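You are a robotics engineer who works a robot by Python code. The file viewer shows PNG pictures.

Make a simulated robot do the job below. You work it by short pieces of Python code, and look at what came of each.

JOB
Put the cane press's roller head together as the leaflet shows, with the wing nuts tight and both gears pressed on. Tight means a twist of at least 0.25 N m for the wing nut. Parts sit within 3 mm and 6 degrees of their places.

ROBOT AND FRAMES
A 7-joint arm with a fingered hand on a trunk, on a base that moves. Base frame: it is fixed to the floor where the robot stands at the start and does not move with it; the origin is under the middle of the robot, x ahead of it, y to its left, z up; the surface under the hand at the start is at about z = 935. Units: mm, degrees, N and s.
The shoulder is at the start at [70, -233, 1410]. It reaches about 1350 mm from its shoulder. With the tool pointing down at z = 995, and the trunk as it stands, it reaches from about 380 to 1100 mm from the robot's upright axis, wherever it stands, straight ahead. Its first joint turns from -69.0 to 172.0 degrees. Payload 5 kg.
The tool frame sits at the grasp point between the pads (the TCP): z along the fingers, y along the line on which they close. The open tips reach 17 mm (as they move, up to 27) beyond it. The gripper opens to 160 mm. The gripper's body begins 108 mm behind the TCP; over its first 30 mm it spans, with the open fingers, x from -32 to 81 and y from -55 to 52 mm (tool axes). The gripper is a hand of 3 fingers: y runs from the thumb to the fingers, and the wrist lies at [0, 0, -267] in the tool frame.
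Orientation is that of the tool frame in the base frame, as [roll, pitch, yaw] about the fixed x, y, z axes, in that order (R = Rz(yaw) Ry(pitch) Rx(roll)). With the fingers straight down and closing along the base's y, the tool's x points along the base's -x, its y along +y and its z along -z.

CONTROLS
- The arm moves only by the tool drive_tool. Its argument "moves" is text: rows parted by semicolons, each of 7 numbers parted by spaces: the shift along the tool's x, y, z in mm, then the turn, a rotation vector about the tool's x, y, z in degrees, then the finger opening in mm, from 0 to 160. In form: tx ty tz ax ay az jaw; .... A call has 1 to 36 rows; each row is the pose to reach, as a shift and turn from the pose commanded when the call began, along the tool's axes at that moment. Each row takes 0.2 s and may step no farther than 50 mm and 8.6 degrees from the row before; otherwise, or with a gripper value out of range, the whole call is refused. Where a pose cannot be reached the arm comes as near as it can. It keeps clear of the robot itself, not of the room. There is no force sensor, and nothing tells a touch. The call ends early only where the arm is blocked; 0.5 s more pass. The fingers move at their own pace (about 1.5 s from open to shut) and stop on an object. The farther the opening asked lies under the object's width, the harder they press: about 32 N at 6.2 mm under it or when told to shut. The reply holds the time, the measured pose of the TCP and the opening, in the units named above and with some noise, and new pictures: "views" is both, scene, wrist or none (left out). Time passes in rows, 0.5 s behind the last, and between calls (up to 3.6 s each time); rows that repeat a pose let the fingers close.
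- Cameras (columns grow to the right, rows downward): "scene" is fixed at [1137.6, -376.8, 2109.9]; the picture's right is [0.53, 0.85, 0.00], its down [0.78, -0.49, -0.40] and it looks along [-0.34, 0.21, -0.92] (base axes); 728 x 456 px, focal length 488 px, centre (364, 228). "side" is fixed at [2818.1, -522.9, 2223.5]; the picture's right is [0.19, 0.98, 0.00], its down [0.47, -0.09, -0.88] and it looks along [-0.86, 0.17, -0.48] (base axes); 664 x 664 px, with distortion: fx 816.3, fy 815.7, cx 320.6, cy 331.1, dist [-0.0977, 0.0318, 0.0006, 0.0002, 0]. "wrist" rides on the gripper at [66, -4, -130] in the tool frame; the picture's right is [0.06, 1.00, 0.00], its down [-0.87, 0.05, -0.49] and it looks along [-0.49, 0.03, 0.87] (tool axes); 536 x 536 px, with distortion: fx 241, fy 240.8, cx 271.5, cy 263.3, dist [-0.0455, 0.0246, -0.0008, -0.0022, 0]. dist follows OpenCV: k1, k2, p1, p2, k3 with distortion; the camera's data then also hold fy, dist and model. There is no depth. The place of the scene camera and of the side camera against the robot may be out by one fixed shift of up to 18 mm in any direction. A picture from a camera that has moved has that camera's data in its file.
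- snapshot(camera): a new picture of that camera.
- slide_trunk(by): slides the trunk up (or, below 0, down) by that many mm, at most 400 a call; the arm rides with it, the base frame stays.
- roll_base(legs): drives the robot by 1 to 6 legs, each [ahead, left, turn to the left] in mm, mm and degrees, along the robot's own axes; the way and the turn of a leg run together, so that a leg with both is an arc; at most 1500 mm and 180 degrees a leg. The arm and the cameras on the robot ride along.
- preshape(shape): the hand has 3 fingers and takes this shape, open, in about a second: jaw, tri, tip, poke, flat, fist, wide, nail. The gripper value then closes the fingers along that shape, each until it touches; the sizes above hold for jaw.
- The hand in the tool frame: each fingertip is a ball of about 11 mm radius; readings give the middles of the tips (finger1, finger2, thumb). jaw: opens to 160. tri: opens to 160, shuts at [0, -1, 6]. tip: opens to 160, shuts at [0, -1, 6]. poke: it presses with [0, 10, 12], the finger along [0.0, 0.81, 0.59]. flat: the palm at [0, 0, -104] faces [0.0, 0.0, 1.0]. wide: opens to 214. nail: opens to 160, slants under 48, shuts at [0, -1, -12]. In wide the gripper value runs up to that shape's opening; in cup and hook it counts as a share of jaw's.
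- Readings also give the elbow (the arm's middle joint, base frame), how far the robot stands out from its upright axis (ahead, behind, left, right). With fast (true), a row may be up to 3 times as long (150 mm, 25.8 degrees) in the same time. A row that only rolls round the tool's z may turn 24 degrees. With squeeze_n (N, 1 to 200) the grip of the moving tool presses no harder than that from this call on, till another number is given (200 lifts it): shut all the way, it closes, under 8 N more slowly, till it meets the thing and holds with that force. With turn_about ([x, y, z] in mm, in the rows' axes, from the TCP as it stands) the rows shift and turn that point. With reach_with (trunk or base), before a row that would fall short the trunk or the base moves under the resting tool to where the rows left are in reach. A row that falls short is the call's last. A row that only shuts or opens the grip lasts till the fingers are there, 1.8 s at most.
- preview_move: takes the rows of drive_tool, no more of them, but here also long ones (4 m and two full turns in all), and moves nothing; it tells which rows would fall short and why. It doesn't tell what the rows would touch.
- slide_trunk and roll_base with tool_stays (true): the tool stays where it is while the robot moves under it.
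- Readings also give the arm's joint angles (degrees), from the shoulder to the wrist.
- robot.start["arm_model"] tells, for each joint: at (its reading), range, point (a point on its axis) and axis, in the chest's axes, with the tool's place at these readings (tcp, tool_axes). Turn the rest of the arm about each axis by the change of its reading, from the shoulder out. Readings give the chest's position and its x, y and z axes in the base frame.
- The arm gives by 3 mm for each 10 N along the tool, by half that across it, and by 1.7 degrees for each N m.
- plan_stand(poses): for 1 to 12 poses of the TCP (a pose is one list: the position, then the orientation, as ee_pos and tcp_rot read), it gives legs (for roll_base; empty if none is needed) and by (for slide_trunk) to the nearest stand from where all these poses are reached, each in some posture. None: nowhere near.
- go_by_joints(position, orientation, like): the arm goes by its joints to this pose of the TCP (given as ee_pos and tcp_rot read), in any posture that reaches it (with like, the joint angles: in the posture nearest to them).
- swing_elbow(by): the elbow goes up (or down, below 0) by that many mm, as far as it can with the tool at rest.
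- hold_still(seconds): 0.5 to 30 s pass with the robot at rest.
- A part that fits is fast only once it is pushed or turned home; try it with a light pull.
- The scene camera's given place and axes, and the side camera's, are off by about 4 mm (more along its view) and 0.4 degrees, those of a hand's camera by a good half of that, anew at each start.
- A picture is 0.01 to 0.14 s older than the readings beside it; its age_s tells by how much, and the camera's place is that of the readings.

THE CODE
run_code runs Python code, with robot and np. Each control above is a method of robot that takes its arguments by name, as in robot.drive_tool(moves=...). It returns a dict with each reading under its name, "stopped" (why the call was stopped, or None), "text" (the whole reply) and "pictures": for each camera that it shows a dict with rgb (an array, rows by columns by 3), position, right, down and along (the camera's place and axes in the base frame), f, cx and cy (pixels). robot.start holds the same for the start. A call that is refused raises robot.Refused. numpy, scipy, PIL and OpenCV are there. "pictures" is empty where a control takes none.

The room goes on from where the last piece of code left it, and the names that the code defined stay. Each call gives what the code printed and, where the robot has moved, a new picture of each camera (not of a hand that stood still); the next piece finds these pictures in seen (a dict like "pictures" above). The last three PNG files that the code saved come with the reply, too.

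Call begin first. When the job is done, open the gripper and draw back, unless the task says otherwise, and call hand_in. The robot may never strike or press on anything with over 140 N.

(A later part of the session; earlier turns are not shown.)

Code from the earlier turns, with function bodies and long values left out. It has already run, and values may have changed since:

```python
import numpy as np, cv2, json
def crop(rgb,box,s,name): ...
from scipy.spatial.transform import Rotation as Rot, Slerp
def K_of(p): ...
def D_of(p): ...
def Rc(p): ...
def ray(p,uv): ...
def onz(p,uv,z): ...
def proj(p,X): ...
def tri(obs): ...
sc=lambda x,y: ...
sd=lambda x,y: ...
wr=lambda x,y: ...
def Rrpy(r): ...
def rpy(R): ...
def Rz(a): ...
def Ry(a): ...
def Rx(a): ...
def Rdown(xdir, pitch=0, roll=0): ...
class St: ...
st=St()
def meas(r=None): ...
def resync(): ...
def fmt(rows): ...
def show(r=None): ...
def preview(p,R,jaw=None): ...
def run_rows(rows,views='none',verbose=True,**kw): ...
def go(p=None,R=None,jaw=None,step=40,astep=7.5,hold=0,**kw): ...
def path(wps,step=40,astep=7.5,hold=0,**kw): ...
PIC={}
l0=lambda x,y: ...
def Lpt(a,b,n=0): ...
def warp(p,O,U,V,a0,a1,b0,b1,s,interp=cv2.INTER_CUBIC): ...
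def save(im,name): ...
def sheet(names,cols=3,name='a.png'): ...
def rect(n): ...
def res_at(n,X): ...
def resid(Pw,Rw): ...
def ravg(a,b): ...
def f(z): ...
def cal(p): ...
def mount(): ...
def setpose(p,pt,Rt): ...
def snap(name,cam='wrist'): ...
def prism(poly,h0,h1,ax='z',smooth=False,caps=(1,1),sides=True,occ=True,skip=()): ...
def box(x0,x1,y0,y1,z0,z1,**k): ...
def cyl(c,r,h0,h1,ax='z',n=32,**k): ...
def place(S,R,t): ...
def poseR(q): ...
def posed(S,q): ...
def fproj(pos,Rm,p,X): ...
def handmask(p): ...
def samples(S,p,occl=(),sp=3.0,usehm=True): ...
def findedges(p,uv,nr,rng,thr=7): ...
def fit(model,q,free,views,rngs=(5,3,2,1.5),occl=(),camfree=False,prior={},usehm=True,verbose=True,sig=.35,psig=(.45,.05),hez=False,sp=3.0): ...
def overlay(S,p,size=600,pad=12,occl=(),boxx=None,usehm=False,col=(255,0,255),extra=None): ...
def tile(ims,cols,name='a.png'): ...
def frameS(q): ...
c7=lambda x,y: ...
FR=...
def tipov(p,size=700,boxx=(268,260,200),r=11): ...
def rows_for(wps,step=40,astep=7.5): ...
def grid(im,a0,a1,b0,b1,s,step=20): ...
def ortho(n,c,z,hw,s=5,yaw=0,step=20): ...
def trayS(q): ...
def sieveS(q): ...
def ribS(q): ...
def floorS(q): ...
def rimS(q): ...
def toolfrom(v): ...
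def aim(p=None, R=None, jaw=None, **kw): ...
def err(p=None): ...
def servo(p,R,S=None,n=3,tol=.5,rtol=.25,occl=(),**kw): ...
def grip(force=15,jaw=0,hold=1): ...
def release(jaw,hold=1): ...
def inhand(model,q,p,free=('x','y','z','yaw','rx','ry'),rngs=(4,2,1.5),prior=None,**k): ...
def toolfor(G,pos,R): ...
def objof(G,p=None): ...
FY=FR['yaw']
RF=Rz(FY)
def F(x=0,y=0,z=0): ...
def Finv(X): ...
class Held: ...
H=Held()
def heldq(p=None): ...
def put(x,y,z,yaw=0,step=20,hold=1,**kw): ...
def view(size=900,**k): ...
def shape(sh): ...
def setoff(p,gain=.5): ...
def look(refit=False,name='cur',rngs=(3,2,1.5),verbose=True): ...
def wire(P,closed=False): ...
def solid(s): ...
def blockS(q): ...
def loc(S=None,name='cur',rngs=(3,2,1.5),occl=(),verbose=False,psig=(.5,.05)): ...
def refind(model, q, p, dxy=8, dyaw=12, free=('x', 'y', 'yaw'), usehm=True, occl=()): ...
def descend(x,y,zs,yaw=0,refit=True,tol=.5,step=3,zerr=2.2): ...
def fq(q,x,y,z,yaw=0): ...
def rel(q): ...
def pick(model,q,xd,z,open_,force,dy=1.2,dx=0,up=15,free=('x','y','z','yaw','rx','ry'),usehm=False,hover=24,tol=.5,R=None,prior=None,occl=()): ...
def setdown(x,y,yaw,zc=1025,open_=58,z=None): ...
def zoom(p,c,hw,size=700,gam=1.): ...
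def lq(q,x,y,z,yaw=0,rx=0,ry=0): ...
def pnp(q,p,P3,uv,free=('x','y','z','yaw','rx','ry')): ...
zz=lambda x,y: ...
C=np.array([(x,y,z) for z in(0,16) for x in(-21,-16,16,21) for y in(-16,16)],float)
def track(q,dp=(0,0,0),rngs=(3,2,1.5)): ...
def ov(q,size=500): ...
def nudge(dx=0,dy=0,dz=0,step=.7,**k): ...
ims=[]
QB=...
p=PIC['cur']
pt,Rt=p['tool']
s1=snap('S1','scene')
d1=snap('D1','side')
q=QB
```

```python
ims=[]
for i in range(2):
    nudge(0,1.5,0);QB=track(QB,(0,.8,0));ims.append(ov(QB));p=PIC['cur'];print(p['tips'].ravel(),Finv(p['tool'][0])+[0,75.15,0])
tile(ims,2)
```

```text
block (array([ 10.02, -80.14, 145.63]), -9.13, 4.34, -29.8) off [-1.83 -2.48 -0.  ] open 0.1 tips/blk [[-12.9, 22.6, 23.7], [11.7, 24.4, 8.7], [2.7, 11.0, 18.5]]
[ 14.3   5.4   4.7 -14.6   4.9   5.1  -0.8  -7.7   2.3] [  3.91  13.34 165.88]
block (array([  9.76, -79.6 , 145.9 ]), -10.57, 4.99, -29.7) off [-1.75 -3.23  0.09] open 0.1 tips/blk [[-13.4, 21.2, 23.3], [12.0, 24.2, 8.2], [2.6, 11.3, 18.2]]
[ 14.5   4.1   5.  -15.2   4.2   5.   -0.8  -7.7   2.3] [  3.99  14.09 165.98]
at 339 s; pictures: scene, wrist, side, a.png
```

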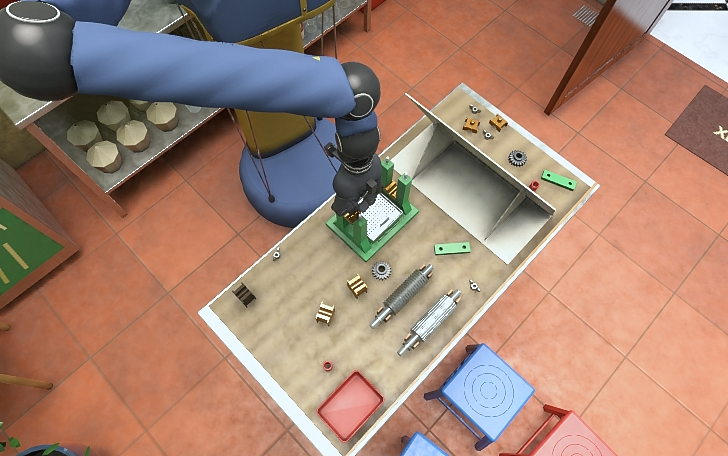

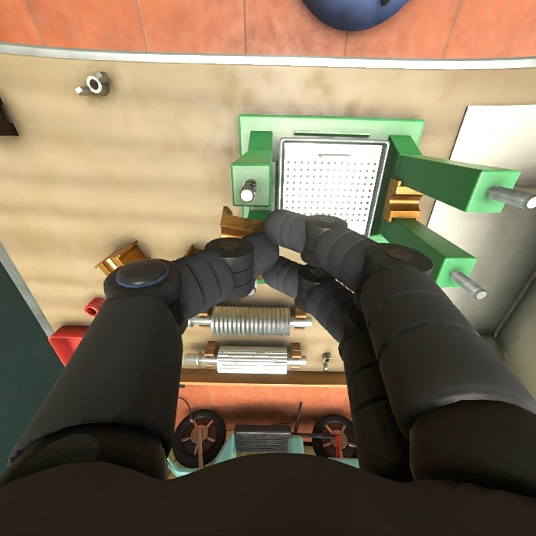

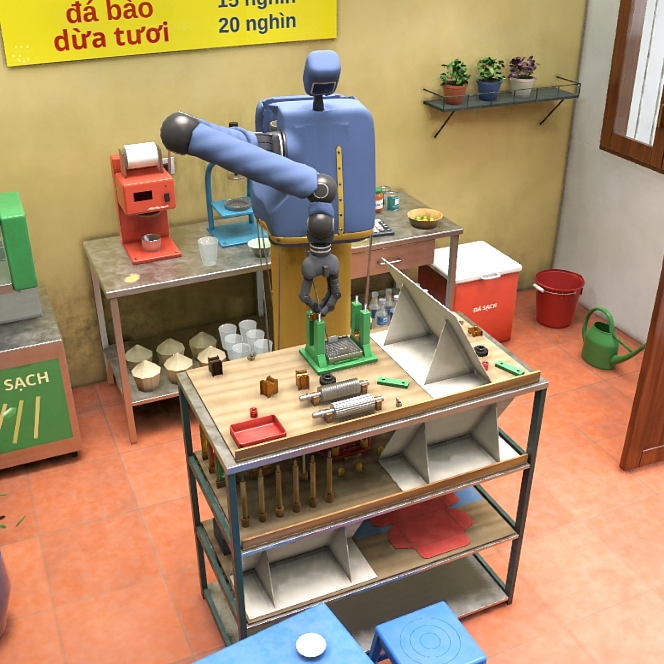

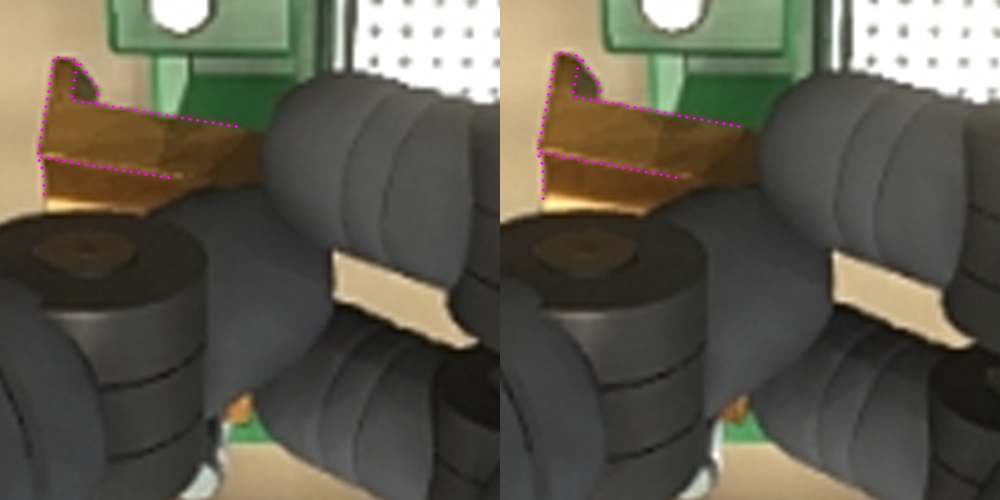

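```python
def rot_about(C_,axis,ang,dp=(0,0,0),astep=1.2):
    Rr=Rot.from_rotvec(np.radians(ang)*np.array(axis)).as_matrix()
    return go(C_+Rr@(st.p-C_)+RF@np.array(dp,float),Rr@st.R,step=1.5,astep=astep,verbose=False,hold=1)
def rotq(q,C_,axis,ang):
    Rr=Rot.from_rotvec(np.radians(ang)*np.array(axis)).as_matrix();X=C_+Rr@(np.array([q['x'],q['y'],q['z']])-C_);e=Rot.from_matrix(Rr@poseR(q)).as_euler('xyz',degrees=True)
    return dict(q,x=X[0],y=X[1],z=X[2],rx=e[0],ry=e[1],yaw=e[2])
Bp=F(17,-75.15,143);ims=[]
for i in range(2):
    rot_about(Bp,RF[:,1],5,(0,0,-.5));QB=track(rotq(QB,Bp,RF[:,1],5));ims.append(ov(QB,600));p=PIC['cur'];print(p['tips'].ravel(),Finv(p['tips']@p['tool'][1].T+p['tool'][0]).ravel())
tile(ims,2)
```

```text
block (array([  9.6 , -78.52, 146.22]), -11.66, 5.25, -26.31) off [-2.3  -2.39  0.88] open 0.1 tips/blk [[-13.1, 20.9, 23.9], [12.0, 23.4, 8.7], [1.6, 11.6, 18.3]]
[ 14.5   4.1   5.  -14.9   3.2   4.5   0.3  -7.2   3.1] [ -9.24 -55.57 163.45  20.02 -57.67 161.29   4.6  -67.43 164.18]
block (array([  9.68, -78.67, 145.96]), -12.78, 4.54, -22.61) off [-2.9  -2.03  1.27] open 0.1 tips/blk [[-14.7, 20.3, 24.9], [11.9, 23.5, 8.9], [0.6, 13.1, 18.6]]
[ 15.7   3.7   5.9 -15.5   2.5   4.6   0.6  -6.    3.7] [ -9.42 -55.59 164.73  21.44 -57.99 160.42   5.46 -65.86 164.31]
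at 342 s; pictures: scene, wrist, side, a.png
```

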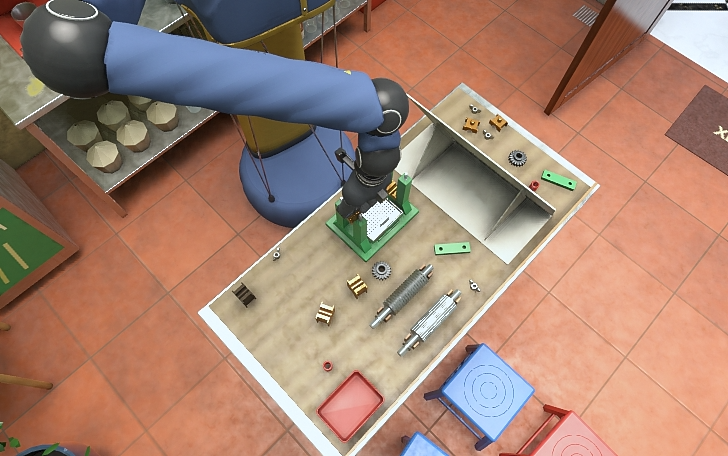

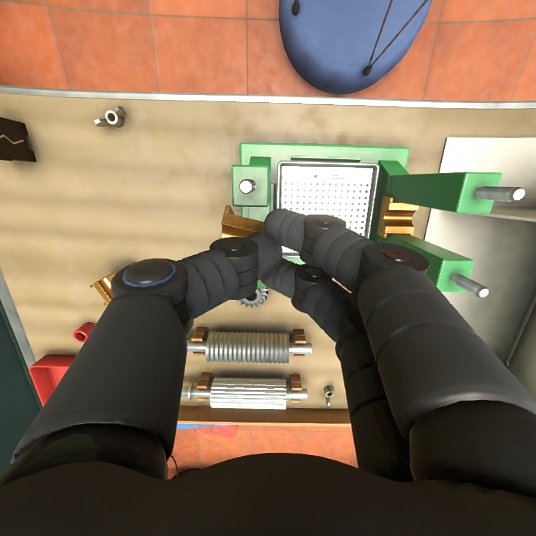

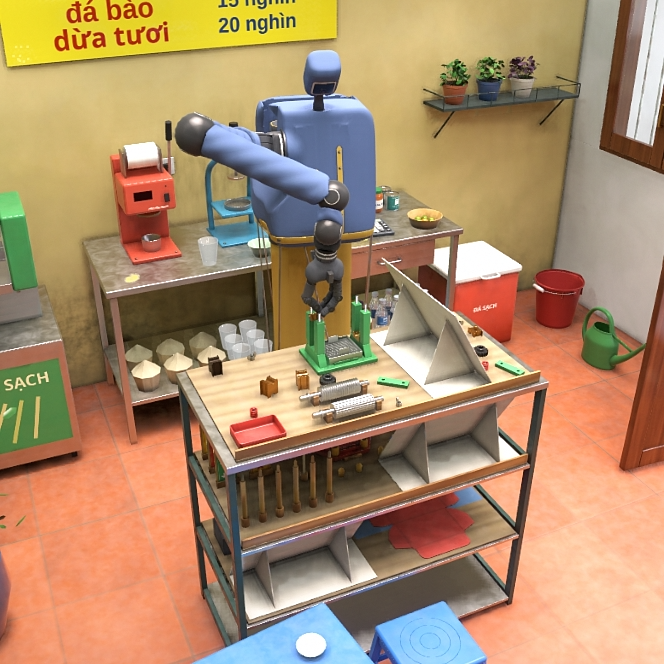

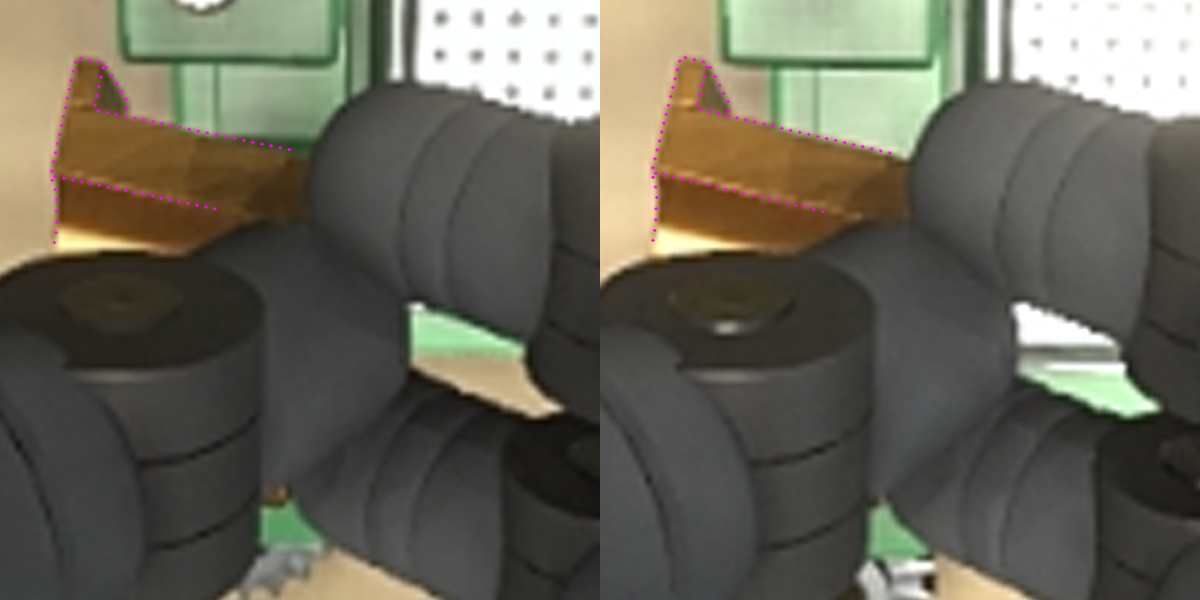

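```python
ims=[]
for i in range(2):
    rot_about(Bp,RF[:,1],5,(0,0,.3));QB=track(rotq(QB,Bp,RF[:,1],4));ims.append(ov(QB,600));p=PIC['cur'];print(p['tips'].ravel(),Finv(p['tips']@p['tool'][1].T+p['tool'][0]).ravel())
tile(ims,2)
```

```text
block (array([  9.7 , -78.46, 146.  ]), -13.45, 4.27, -18.76) off [-3.22 -1.9   1.17] open 0.1 tips/blk [[-14.5, 20.2, 25.6], [11.7, 23.8, 9.0], [0.8, 13.2, 19.1]]
[ 15.7   3.7   5.9 -15.5   2.5   4.6   0.6  -6.    3.7] [ -7.88 -55.53 166.88  22.51 -57.81 159.95   6.95 -65.74 165.19]
block (array([  9.8 , -78.27, 145.58]), -14.82, 5.18, -14.35) off [-2.85 -1.82  1.22] open 0.1 tips/blk [[-14.1, 20.7, 26.1], [11.9, 24.3, 9.1], [1.3, 13.8, 19.6]]
[ 15.7   3.7   5.9 -15.5   2.5   4.6   0.6  -6.    3.7] [ -5.42 -55.33 169.07  24.19 -57.87 159.42   9.12 -65.65 166.08]
at 345 s; pictures: scene, wrist, side, a.png
```

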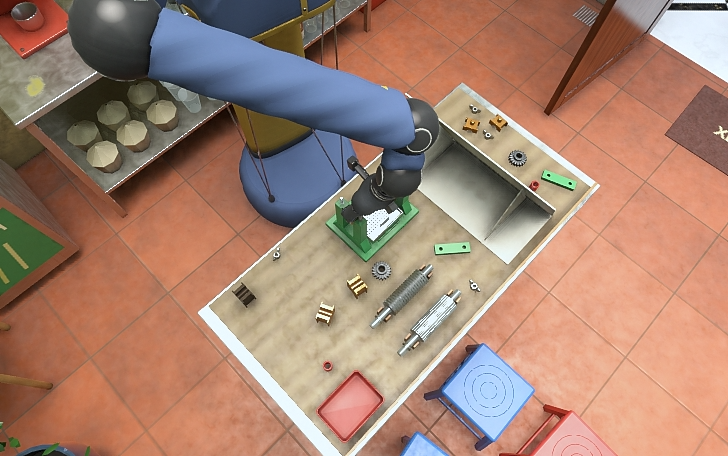

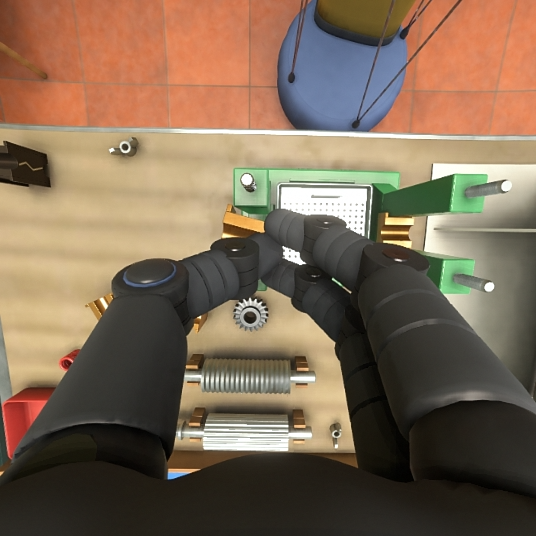

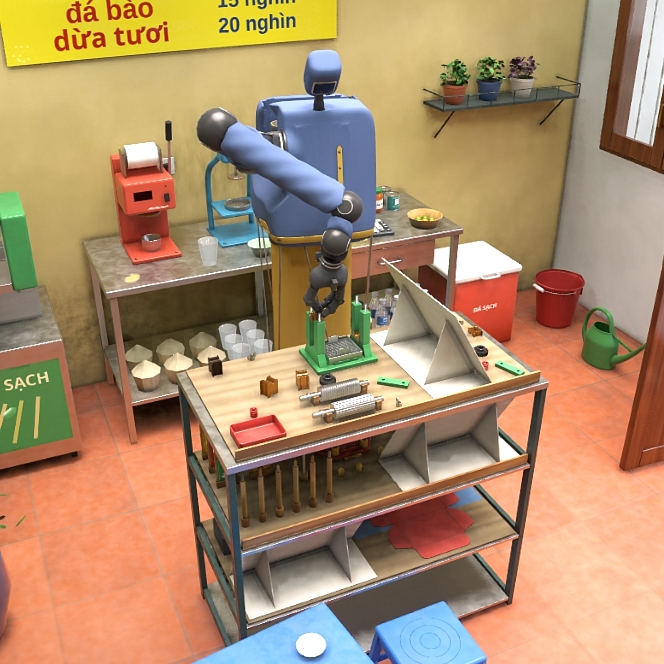

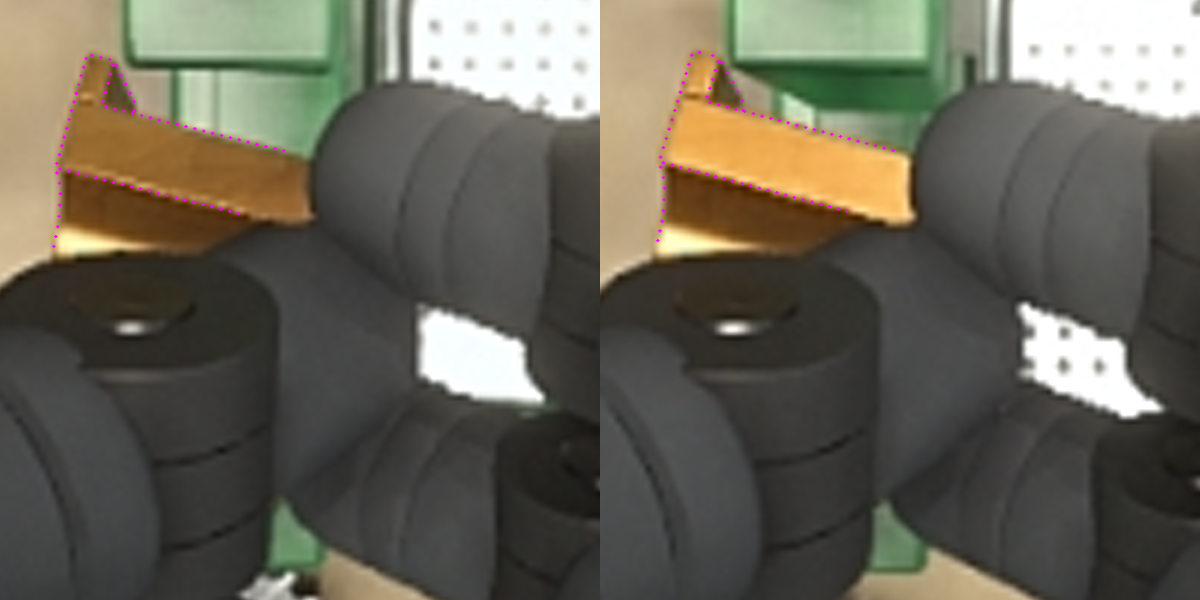

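```python
ims=[]
for i in range(3):
    rot_about(Bp,RF[:,1],4.5,(0,0,0));QB=track(rotq(QB,Bp,RF[:,1],4));ims.append(ov(QB,500));p=PIC['cur'];print(p['tips'].ravel(),Finv(p['tips']@p['tool'][1].T+p['tool'][0]).ravel())
tile(ims,3)
q=QB
for c,w in zip(C,Finv(C@poseR(q).T+[q['x'],q['y'],q['z']])): print(c,w+[0,75.15,0])
```

```text
block (array([ 10.21, -78.19, 145.  ]), -15.61, 4.81, -11.68) off [-2.65 -1.77  1.6 ] open 0.1 tips/blk [[-13.4, 20.8, 27.7], [11.9, 24.7, 9.7], [2.2, 15.4, 21.0]]
[ 15.7   3.7   5.9 -15.5   2.5   4.6   0.3  -4.9   3.1] [ -3.21 -55.31 171.    25.52 -57.72 158.93  11.62 -64.49 167.16]
block (array([  9.74, -78.11, 145.6 ]), -16.51, 2.42, -6.19) off [-2.44 -1.32  1.97] open 0.1 tips/blk [[-13.8, 20.4, 27.8], [11.8, 25.3, 10.5], [2.1, 15.5, 21.3]]
[ 15.7   3.7   5.9 -15.5   2.5   4.6   0.3  -4.9   3.1] [ -0.89 -54.9  172.63  26.82 -57.28 158.38  13.62 -64.06 167.68]
block (array([  9.42, -78.04, 145.64]), -16.9, 1.42, -3.78) off [-3.05 -0.38  1.67] open 0.1 tips/blk [[-13.5, 21.3, 28.2], [11.1, 24.4, 10.6], [2.2, 16.4, 21.2]]
[ 15.7   3.7   5.9 -14.5   0.9   4.8   0.3  -4.9   3.1] [  0.73 -53.87 173.38  26.31 -57.98 157.58  14.78 -63.12 167.39]
[-21. -16.   0.] [-15.26 -12.11 143.87]
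[-21.  16.   0.] [ -6.01  18.51 144.65]
[-16. -16.   0.] [-10.48 -13.56 144.19]
[-16.  16.   0.] [ -1.23  17.06 144.98]
[ 16. -16.   0.] [ 20.07 -22.84 146.3 ]
[16. 16.  0.] [ 29.32   7.78 147.09]
[ 21. -16.   0.] [ 24.84 -24.29 146.63]
[21. 16.  0.] [ 34.09   6.33 147.42]
[-21. -16.  16.] [-16.38 -12.18 159.83]
[-21.  16.  16.] [ -7.13  18.44 160.61]
[-16. -16.  16.] [-11.61 -13.63 160.16]
[-16.  16.  16.] [ -2.36  16.99 160.94]
[ 16. -16.  16.] [ 18.95 -22.91 162.26]
[16. 16. 16.] [ 28.2    7.71 163.05]
[ 21. -16.  16.] [ 23.72 -24.36 162.59]
[21. 16. 16.] [ 32.97   6.26 163.38]
at 348 s; pictures: scene, wrist, side, a.png
```

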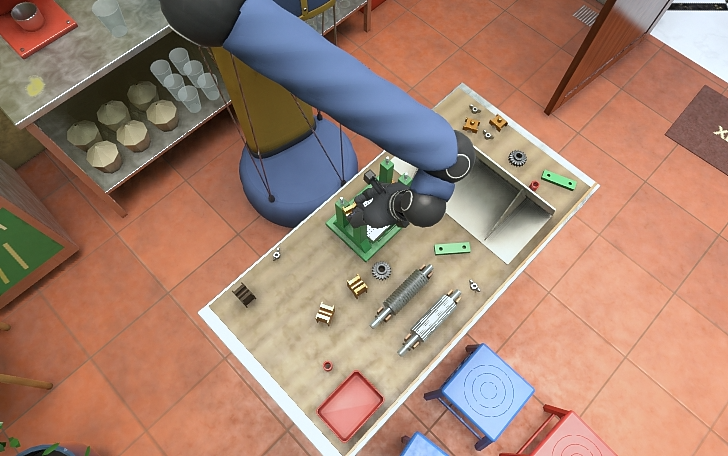

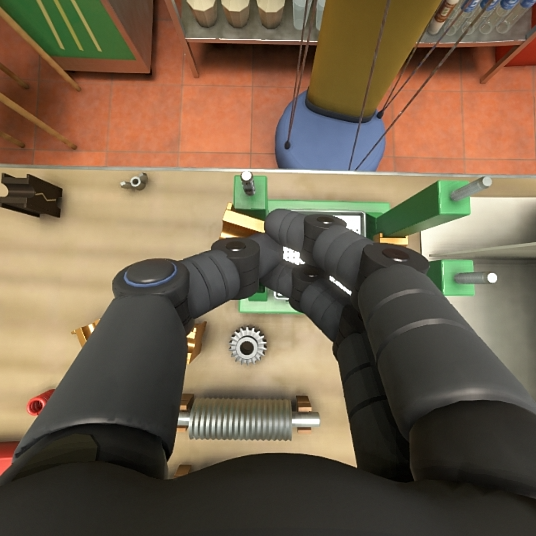

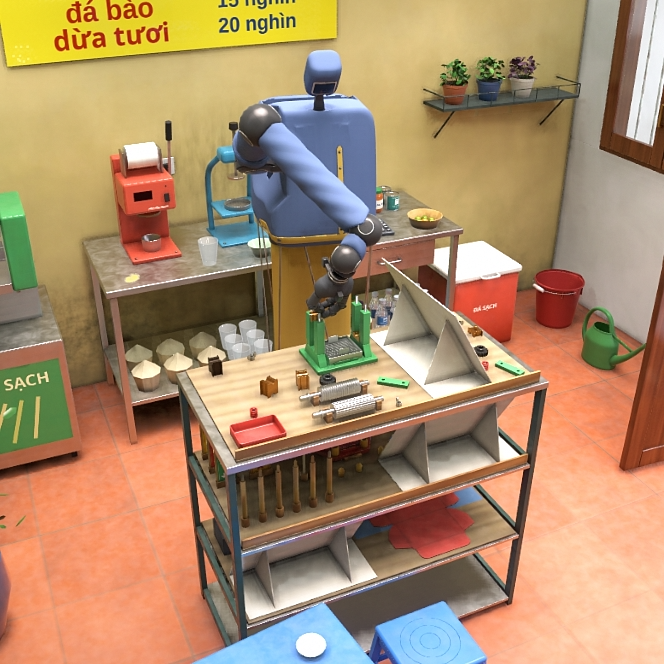

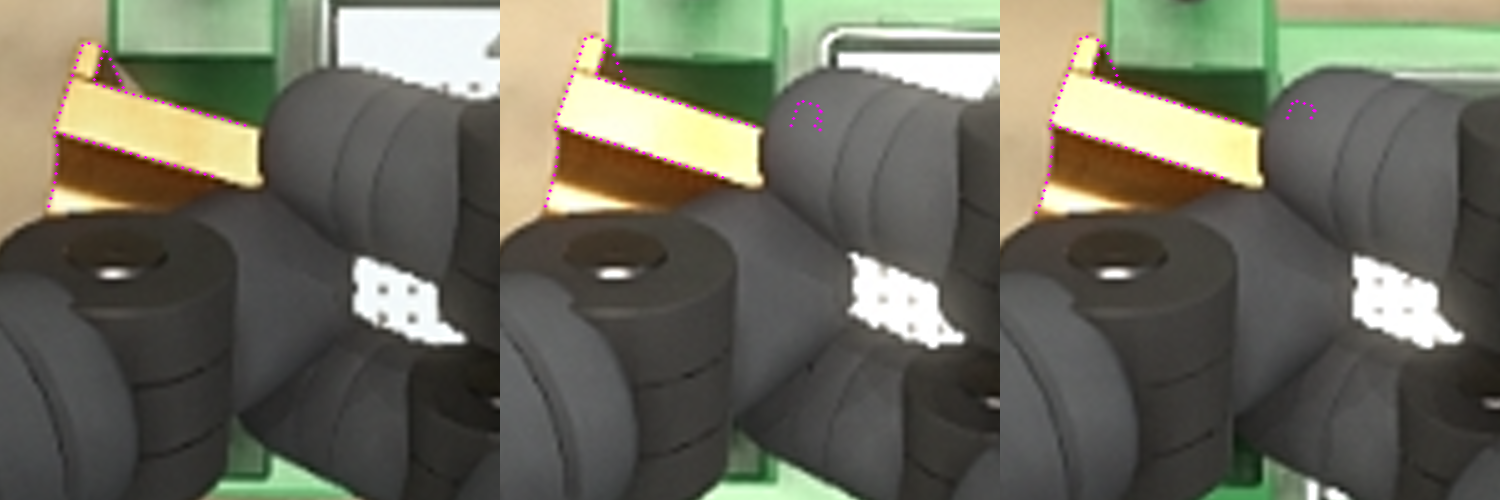

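```python
Sp=F(30,-75.15,150);ims=[]
for i in range(2):
    rot_about(Sp,[0,0,1],-4.5,(0,0,.2));QB=track(rotq(QB,Sp,[0,0,1],-3));ims.append(ov(QB,600));p=PIC['cur'];print(p['tips'].ravel(),Finv(p['tips']@p['tool'][1].T+p['tool'][0]).ravel())
tile(ims,2)
def corners(q):
    for c,w in zip(C,Finv(C@poseR(q).T+[q['x'],q['y'],q['z']])):
        if abs(c[0])==21: print(c,w+[0,75.15,0])
corners(QB)
```

```text
block (array([  9.15, -77.97, 144.76]), -17.62, 2.28, -3.15) off [-3.48 -0.65  1.25] open 0.1 tips/blk [[-13.0, 23.4, 28.2], [12.0, 24.8, 11.0], [2.5, 17.5, 21.6]]
[ 15.7   3.7   5.9 -14.5   0.9   4.8   0.3  -4.9   3.1] [  2.01 -52.3  173.1   27.29 -58.17 157.37  15.41 -62.49 167.16]
block (array([  8.62, -78.04, 144.42]), -17.97, 0.7, -1.74) off [-3.6  -0.7   1.39] open 0.1 tips/blk [[-12.1, 25.1, 29.2], [13.2, 25.1, 12.5], [3.0, 18.2, 22.8]]
[ 15.7   3.7   5.9 -14.5   0.9   4.8   0.3  -4.9   3.1] [  3.84 -50.51 173.58  28.47 -58.29 157.64  16.36 -61.71 167.51]
[-21. -16.   0.] [-16.28 -11.63 143.58]
[-21.  16.   0.] [ -6.42  18.81 143.97]
[ 21. -16.   0.] [ 23.65 -24.58 144.86]
[21. 16.  0.] [ 33.51   5.86 145.25]
[-21. -16.  16.] [-16.8  -11.67 159.57]
[-21.  16.  16.] [ -6.94  18.77 159.96]
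[ 21. -16.  16.] [ 23.13 -24.62 160.85]
[21. 16. 16.] [ 32.99   5.82 161.24]
at 350 s; pictures: scene, wrist, side, a.png
```

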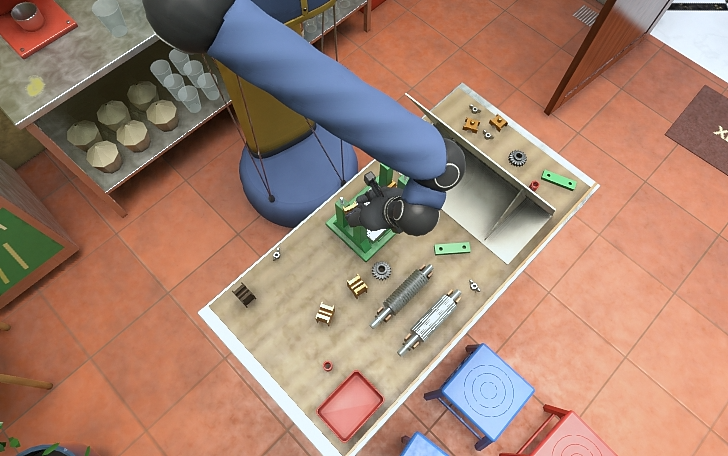

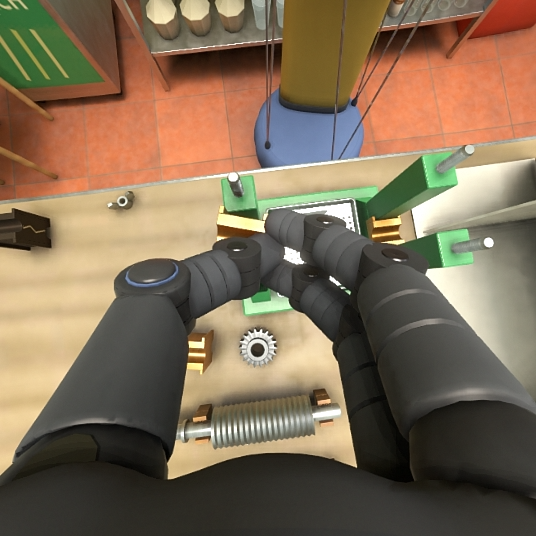

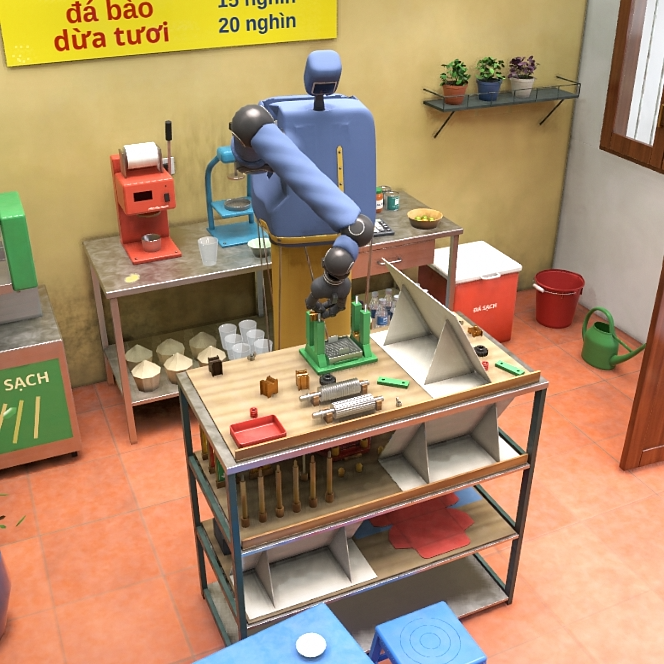

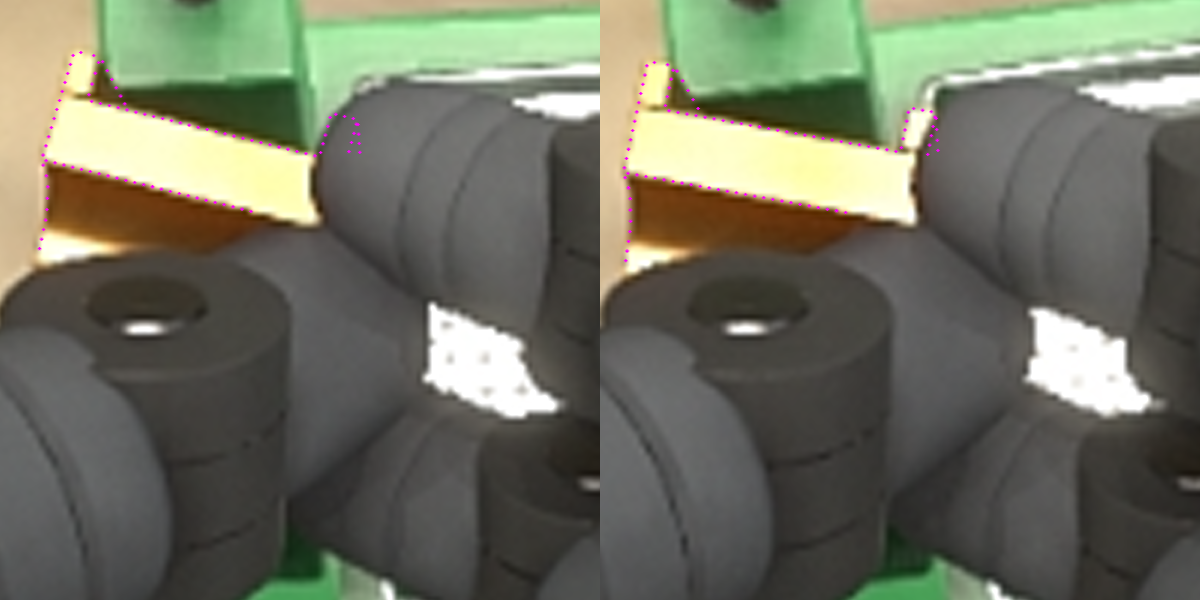

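```python
ims=[]
for i in range(6):
    nudge(0,0,1.2,step=.4);QB=track(QB);ims.append(ov(QB,500))
    if QB['ry']<-20: break
tile(ims,3);corners(QB)
```

```text
block (array([  8.74, -78.27, 144.37]), -17.45, -1.11, -2.04) off [-3.44 -0.78  0.3 ] open 0.1 tips/blk [[-11.8, 24.4, 30.3], [13.5, 24.7, 13.4], [3.3, 17.6, 23.5]]
block (array([  7.98, -78.21, 143.1 ]), -17.31, -0.92, -0.5) off [-3.22 -0.82 -0.62] open 0.1 tips/blk [[-11.5, 24.7, 31.4], [14.1, 24.9, 15.2], [3.7, 17.8, 25.0]]
block (array([  7.71, -78.41, 142.59]), -16.9, -1.64, 0.74) off [-2.73 -0.95 -0.87] open 0.1 tips/blk [[-11.3, 24.6, 32.9], [14.7, 24.8, 17.3], [4.0, 17.8, 26.8]]
block (array([  7.3 , -78.45, 141.86]), -16.98, -1.63, 0.65) off [-2.2  -1.38 -1.23] open 0.1 tips/blk [[-10.3, 24.5, 34.5], [15.7, 24.7, 18.9], [5.0, 17.6, 28.4]]
block (array([  7.25, -78.59, 141.36]), -16.4, -2.74, -0.7) off [-1.83 -1.21 -0.49] open 0.1 tips/blk [[-8.9, 24.2, 37.7], [16.7, 24.5, 21.4], [6.2, 17.3, 31.1]]
block (array([  7.82, -78.39, 142.22]), -16.42, -2.51, -2.28) off [-1.92 -0.98 -1.13] open 0.1 tips/blk [[-8.6, 24.2, 37.5], [16.6, 24.5, 20.6], [6.3, 17.3, 30.5]]
[-21. -16.   0.] [-16.85 -12.63 142.09]
[-21.  16.   0.] [ -7.76  18.02 140.69]
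[ 21. -16.   0.] [ 23.4  -24.49 143.76]
[21. 16.  0.] [ 32.49   6.16 142.36]
[-21. -16.  16.] [-17.26 -11.78 158.06]
[-21.  16.  16.] [ -8.18  18.87 156.66]
[ 21. -16.  16.] [ 22.99 -23.64 159.73]
[21. 16. 16.] [ 32.08   7.01 158.33]
at 358 s; pictures: scene, wrist, side, a.png
```

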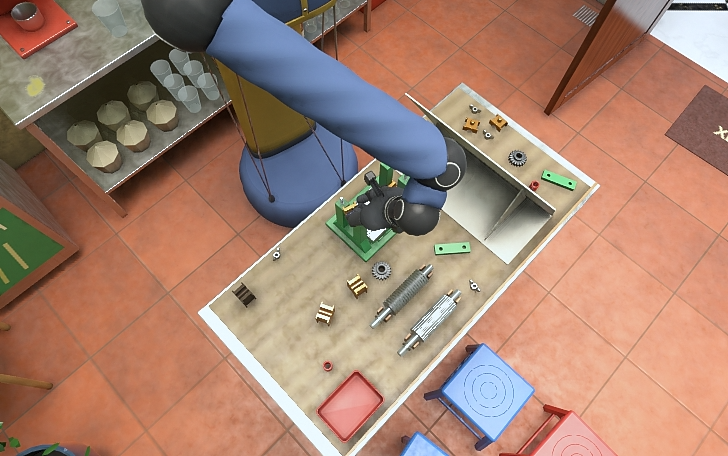

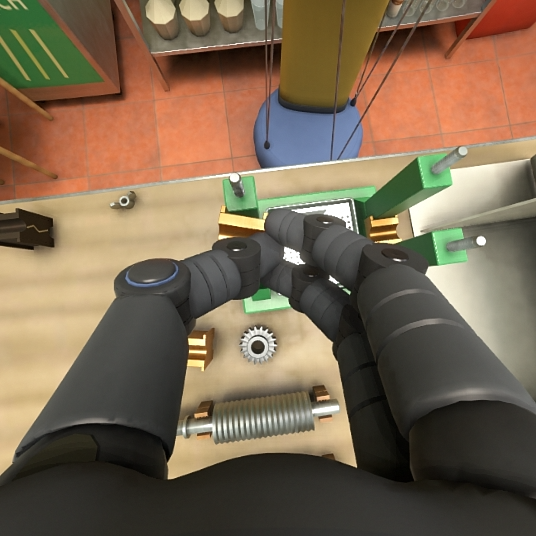

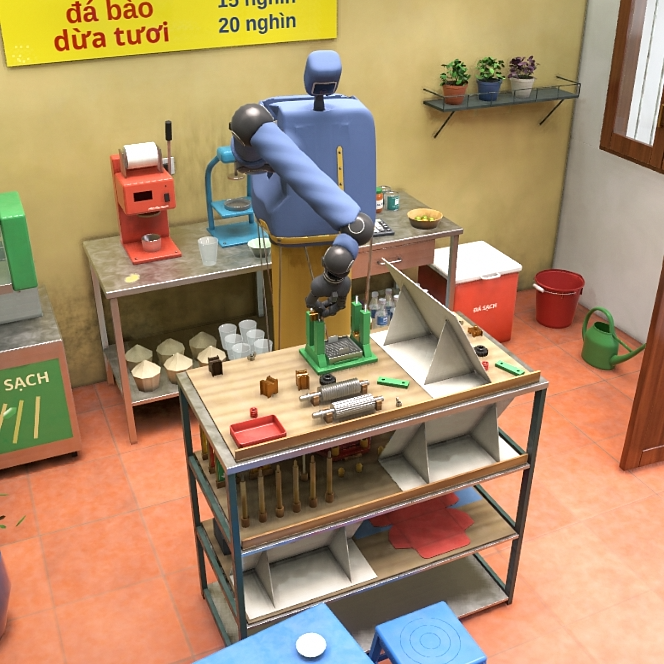

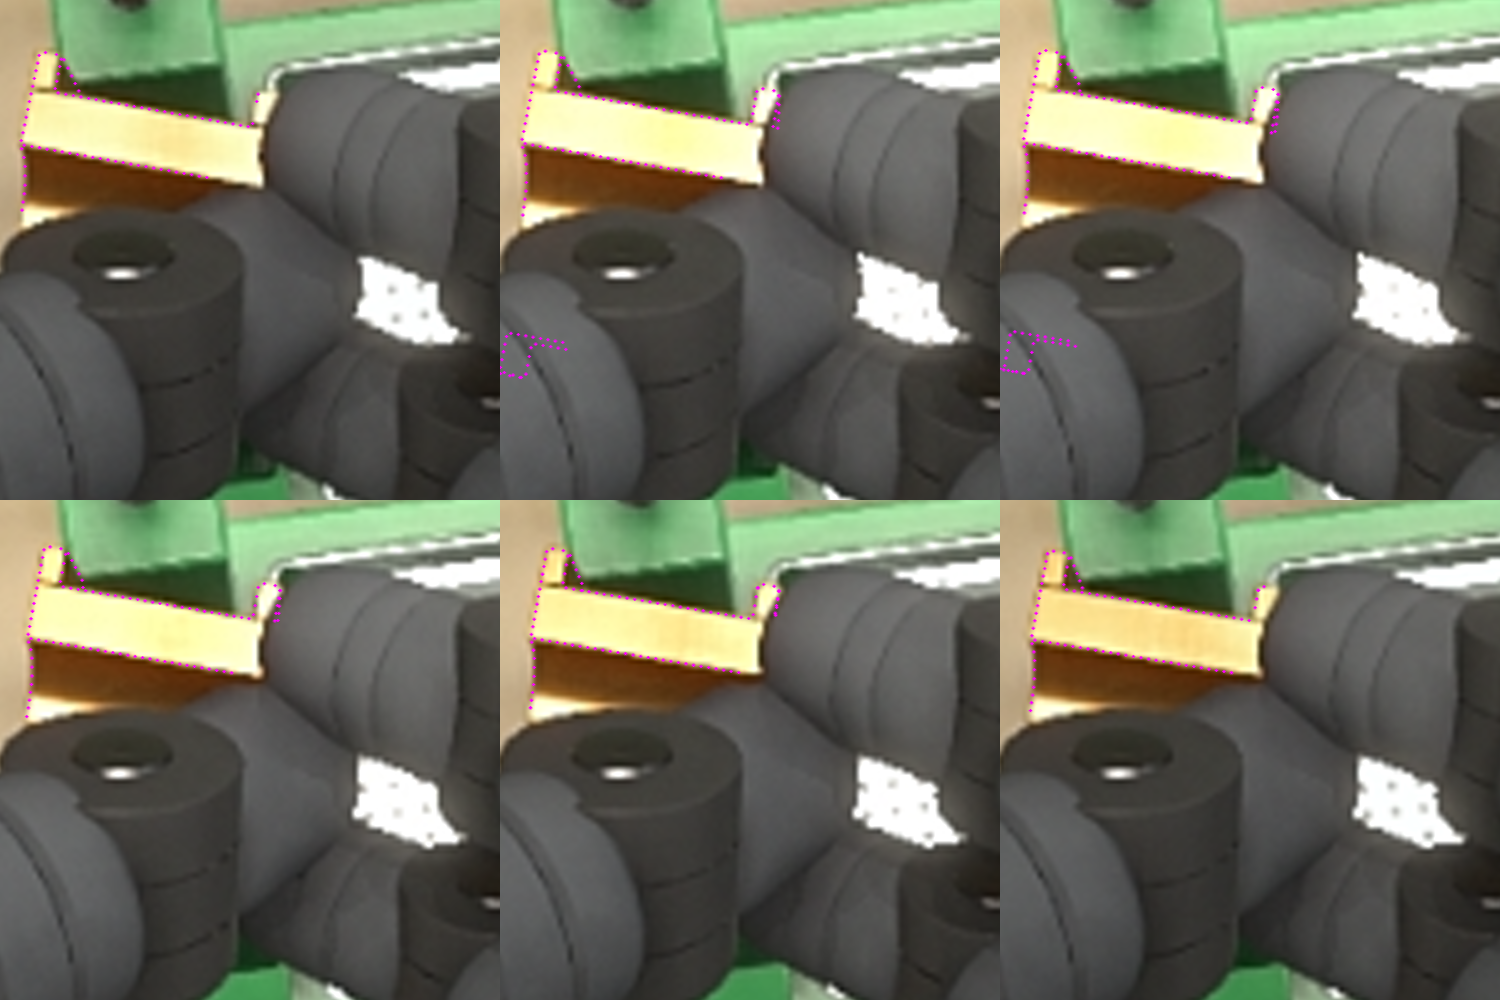

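```python
nudge(0,3,10,step=1.5);nudge(0,0,25,step=5)
st.roff=np.eye(3)
go(F(8,-78,200),Rdown(180+FY-16.5),jaw=52,step=10,astep=4,hold=1,squeeze_n=10);p=look(name='Ba')
q=fit(blockS,QB,['x','y','z','yaw','rx','ry'],[p],rngs=(3,2,1.5),occl=frameS(FR),sp=1.2,prior=dict(x=2,y=2,z=2,yaw=4,rx=4,ry=4));print(rel(q))
go(F(55,-85,195),Rdown(180+FY-16.5),step=10,hold=1);p2=look(name='Bb')
QB=fit(blockS,q,['x','y','z','yaw','rx','ry'],[p,p2],rngs=(3,2,1.5),occl=frameS(FR),sp=1.2,prior=dict(x=2,y=2,z=2,yaw=4,rx=4,ry=4));print(rel(QB));corners(QB)
tile([overlay(blockS(QB),v,700,occl=frameS(FR),pad=18) for v in(p,p2)],2)
```

```text
t 366.0 pos [ 737.2 -147.8 1159.7] err [-1.47 -0.18 -1.26] rerr [ 0.11  0.09 -0.04] open 51.4 q [ 123.4   29.3 -124.8  109.   -64.8   21.5   79.4] stop None
 tool in frame [  5.5  -79.21 198.44] vis-read [-0.37 -0.75 -0.  ] off [-2.5  -1.21 -1.56]
n 248 med 0.51 x=736.75(0.35) y=-147.93(0.17) z=1106.66(0.66) yaw=-5.16(0.30) rx=1.81(0.77) ry=2.05(0.81) 
(array([  6.05, -77.88, 145.7 ]), -17.8, 1.81, 2.05)
t 367.5 pos [ 784.  -145.1 1154.2] err [-2.07 -0.94 -1.76] rerr [-0.08  0.31  0.16] open 51.4 q [ 121.5   26.7 -125.8  101.9  -64.5   23.1   75.3] stop None
 tool in frame [ 52.63 -85.85 193.11] vis-read [ 0.64 -0.12  0.2 ] off [-2.37 -0.85 -1.89]
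n 523 med 0.50 x=736.28(0.13) y=-147.77(0.10) z=1107.28(0.29) yaw=-4.34(0.16) rx=2.31(0.47) ry=5.75(0.49) 
(array([  5.63, -77.62, 146.33]), -16.99, 2.31, 5.75)
[-21. -16.   0.] [-19.09 -11.64 147.79]
[-21.  16.   0.] [ -9.62  18.9  149.07]
[ 21. -16.   0.] [ 20.88 -23.85 143.58]
[21. 16.  0.] [ 30.34   6.69 144.86]
[-21. -16.  16.] [-17.74 -12.72 163.69]
[-21.  16.  16.] [ -8.28  17.82 164.98]
[ 21. -16.  16.] [ 22.22 -24.93 159.49]
[21. 16. 16.] [ 31.69   5.61 160.77]
at 367 s; pictures: scene, wrist, side, a.png
```

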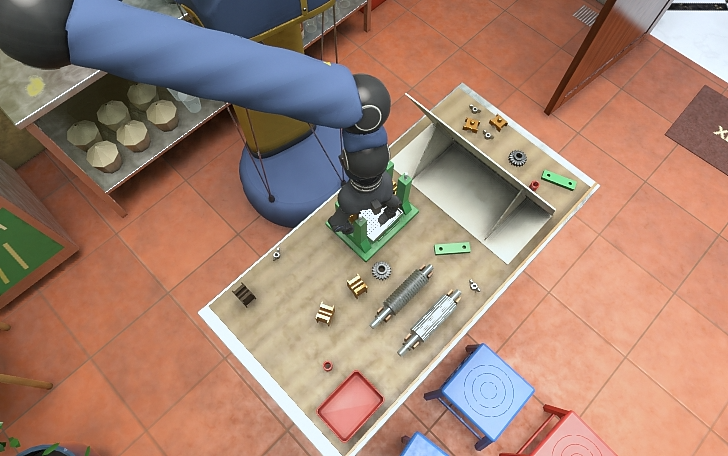

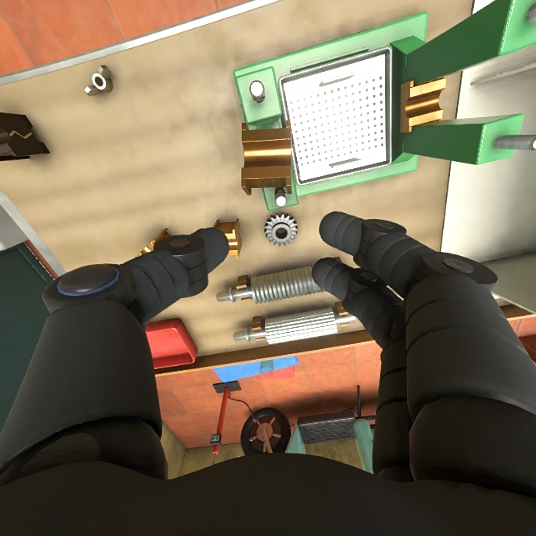

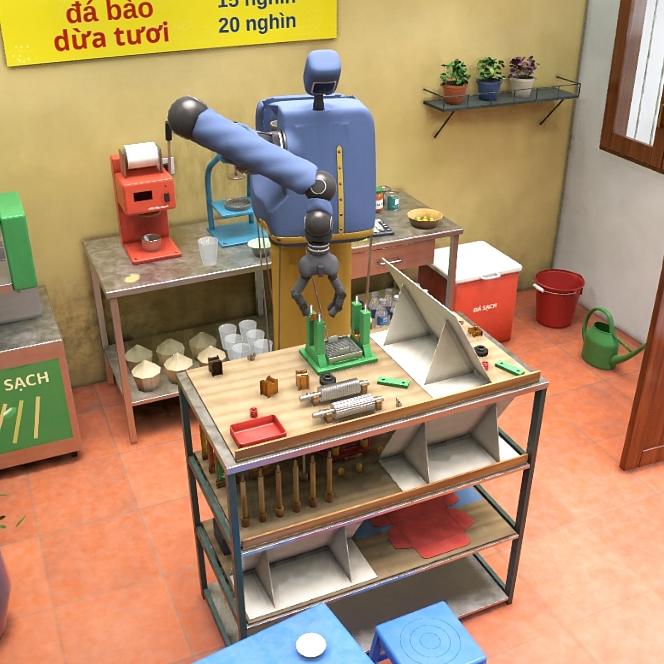

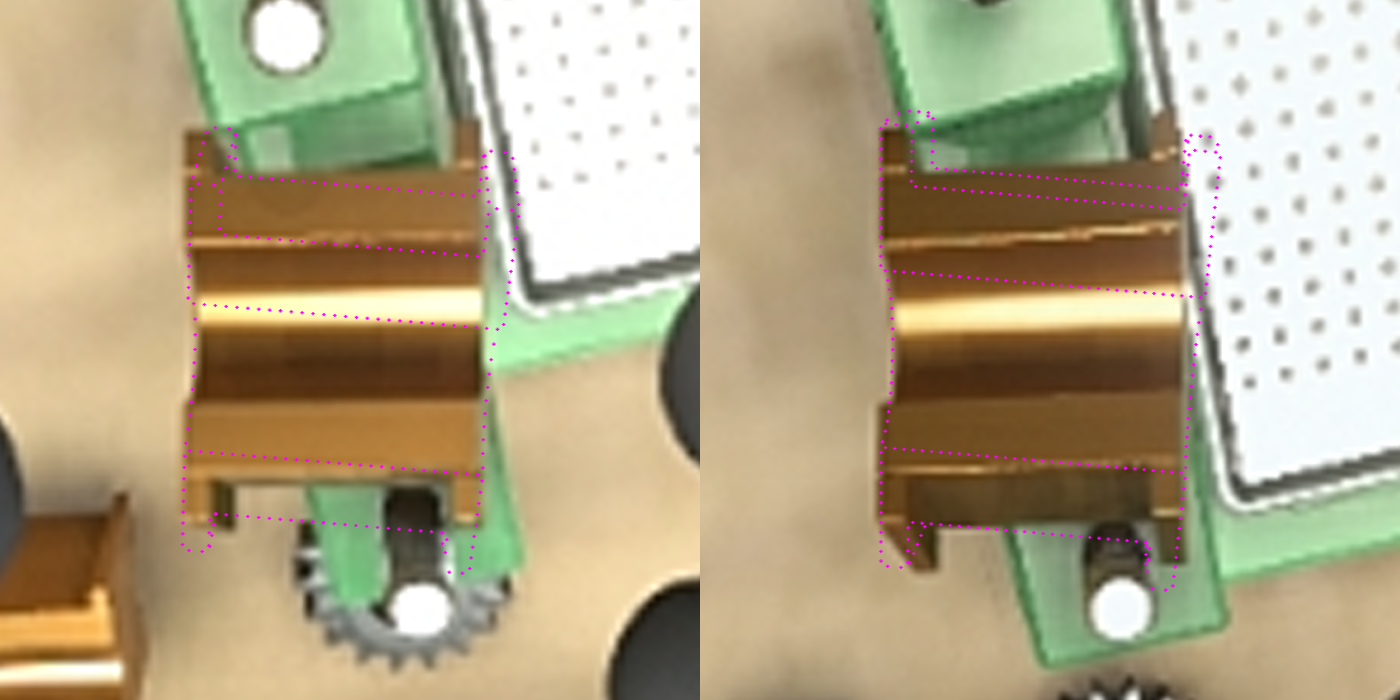

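```python
def score(S,ps,occl=()):
    tot=[]
    for p in ps:
        I,J,T=samples(S,p,occl,1.5,True);V=np.vstack([s['V'] for s in S]);o=np.array(p['position']);Rm=Rc(p)
        if len(I)==0: continue
        X=V[I]*(1-T[:,None])+V[J]*T[:,None];uv=fproj(o,Rm,p,X);e=V[J]-V[I];tg=fproj(o,Rm,p,X+.1*e/np.linalg.norm(e,axis=1)[:,None])-uv;tg/=np.linalg.norm(tg,axis=1)[:,None]
        d,ok,g=findedges(p,uv,np.c_[tg[:,1],-tg[:,0]],1.5);tot.append(ok*np.exp(-(d/.6)**2))
    return np.concatenate(tot).mean()
res=[]
for ry in(-15,-25,-35):
    for yw in(-8,-13):
        q=fit(blockS,lq(QB,10,-79,141,yw,2,ry),['x','y','z','yaw','rx','ry'],[p,p2],rngs=(5,3,2,1.5),occl=frameS(FR),sp=1.5,prior=dict(x=4,y=4,z=4,yaw=6,rx=6,ry=8),verbose=False)
        res.append((score(blockS(q),[p,p2],frameS(FR)),q));print(round(res[-1][0],2),rel(q))
QB=max(res,key=lambda a:a[0])[1];corners(QB)
tile([overlay(blockS(QB),v,700,occl=frameS(FR),pad=18) for v in(p,p2)],2)
```

```text
0.41 (array([ 13.77, -80.51, 139.52]), -8.6, -5.3, -21.35)
0.36 (array([  9.47, -78.19, 147.01]), -16.25, 5.22, -9.82)
0.59 (array([ 10.18, -79.71, 141.48]), -8.36, -5.86, -30.58)
0.75 (array([ 10.45, -78.65, 140.69]), -13.27, 6.55, -30.23)
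0.59 (array([ 10.13, -79.7 , 141.62]), -8.39, -5.89, -30.52)
0.75 (array([ 10.45, -78.67, 140.71]), -13.27, 6.48, -30.24)
[-21. -16.   0.] [ -9.96 -15.02 128.54]
[-21.  16.   0.] [ -4.45  16.34 131.69]
[ 21. -16.   0.] [ 25.36 -23.35 149.68]
[21. 16.  0.] [ 30.87   8.01 152.83]
[-21. -16.  16.] [-18.17 -14.96 142.27]
[-21.  16.  16.] [-12.66  16.4  145.43]
[ 21. -16.  16.] [ 17.15 -23.29 163.41]
[21. 16. 16.] [ 22.66   8.07 166.57]
at 367 s; pictures: a.png
```

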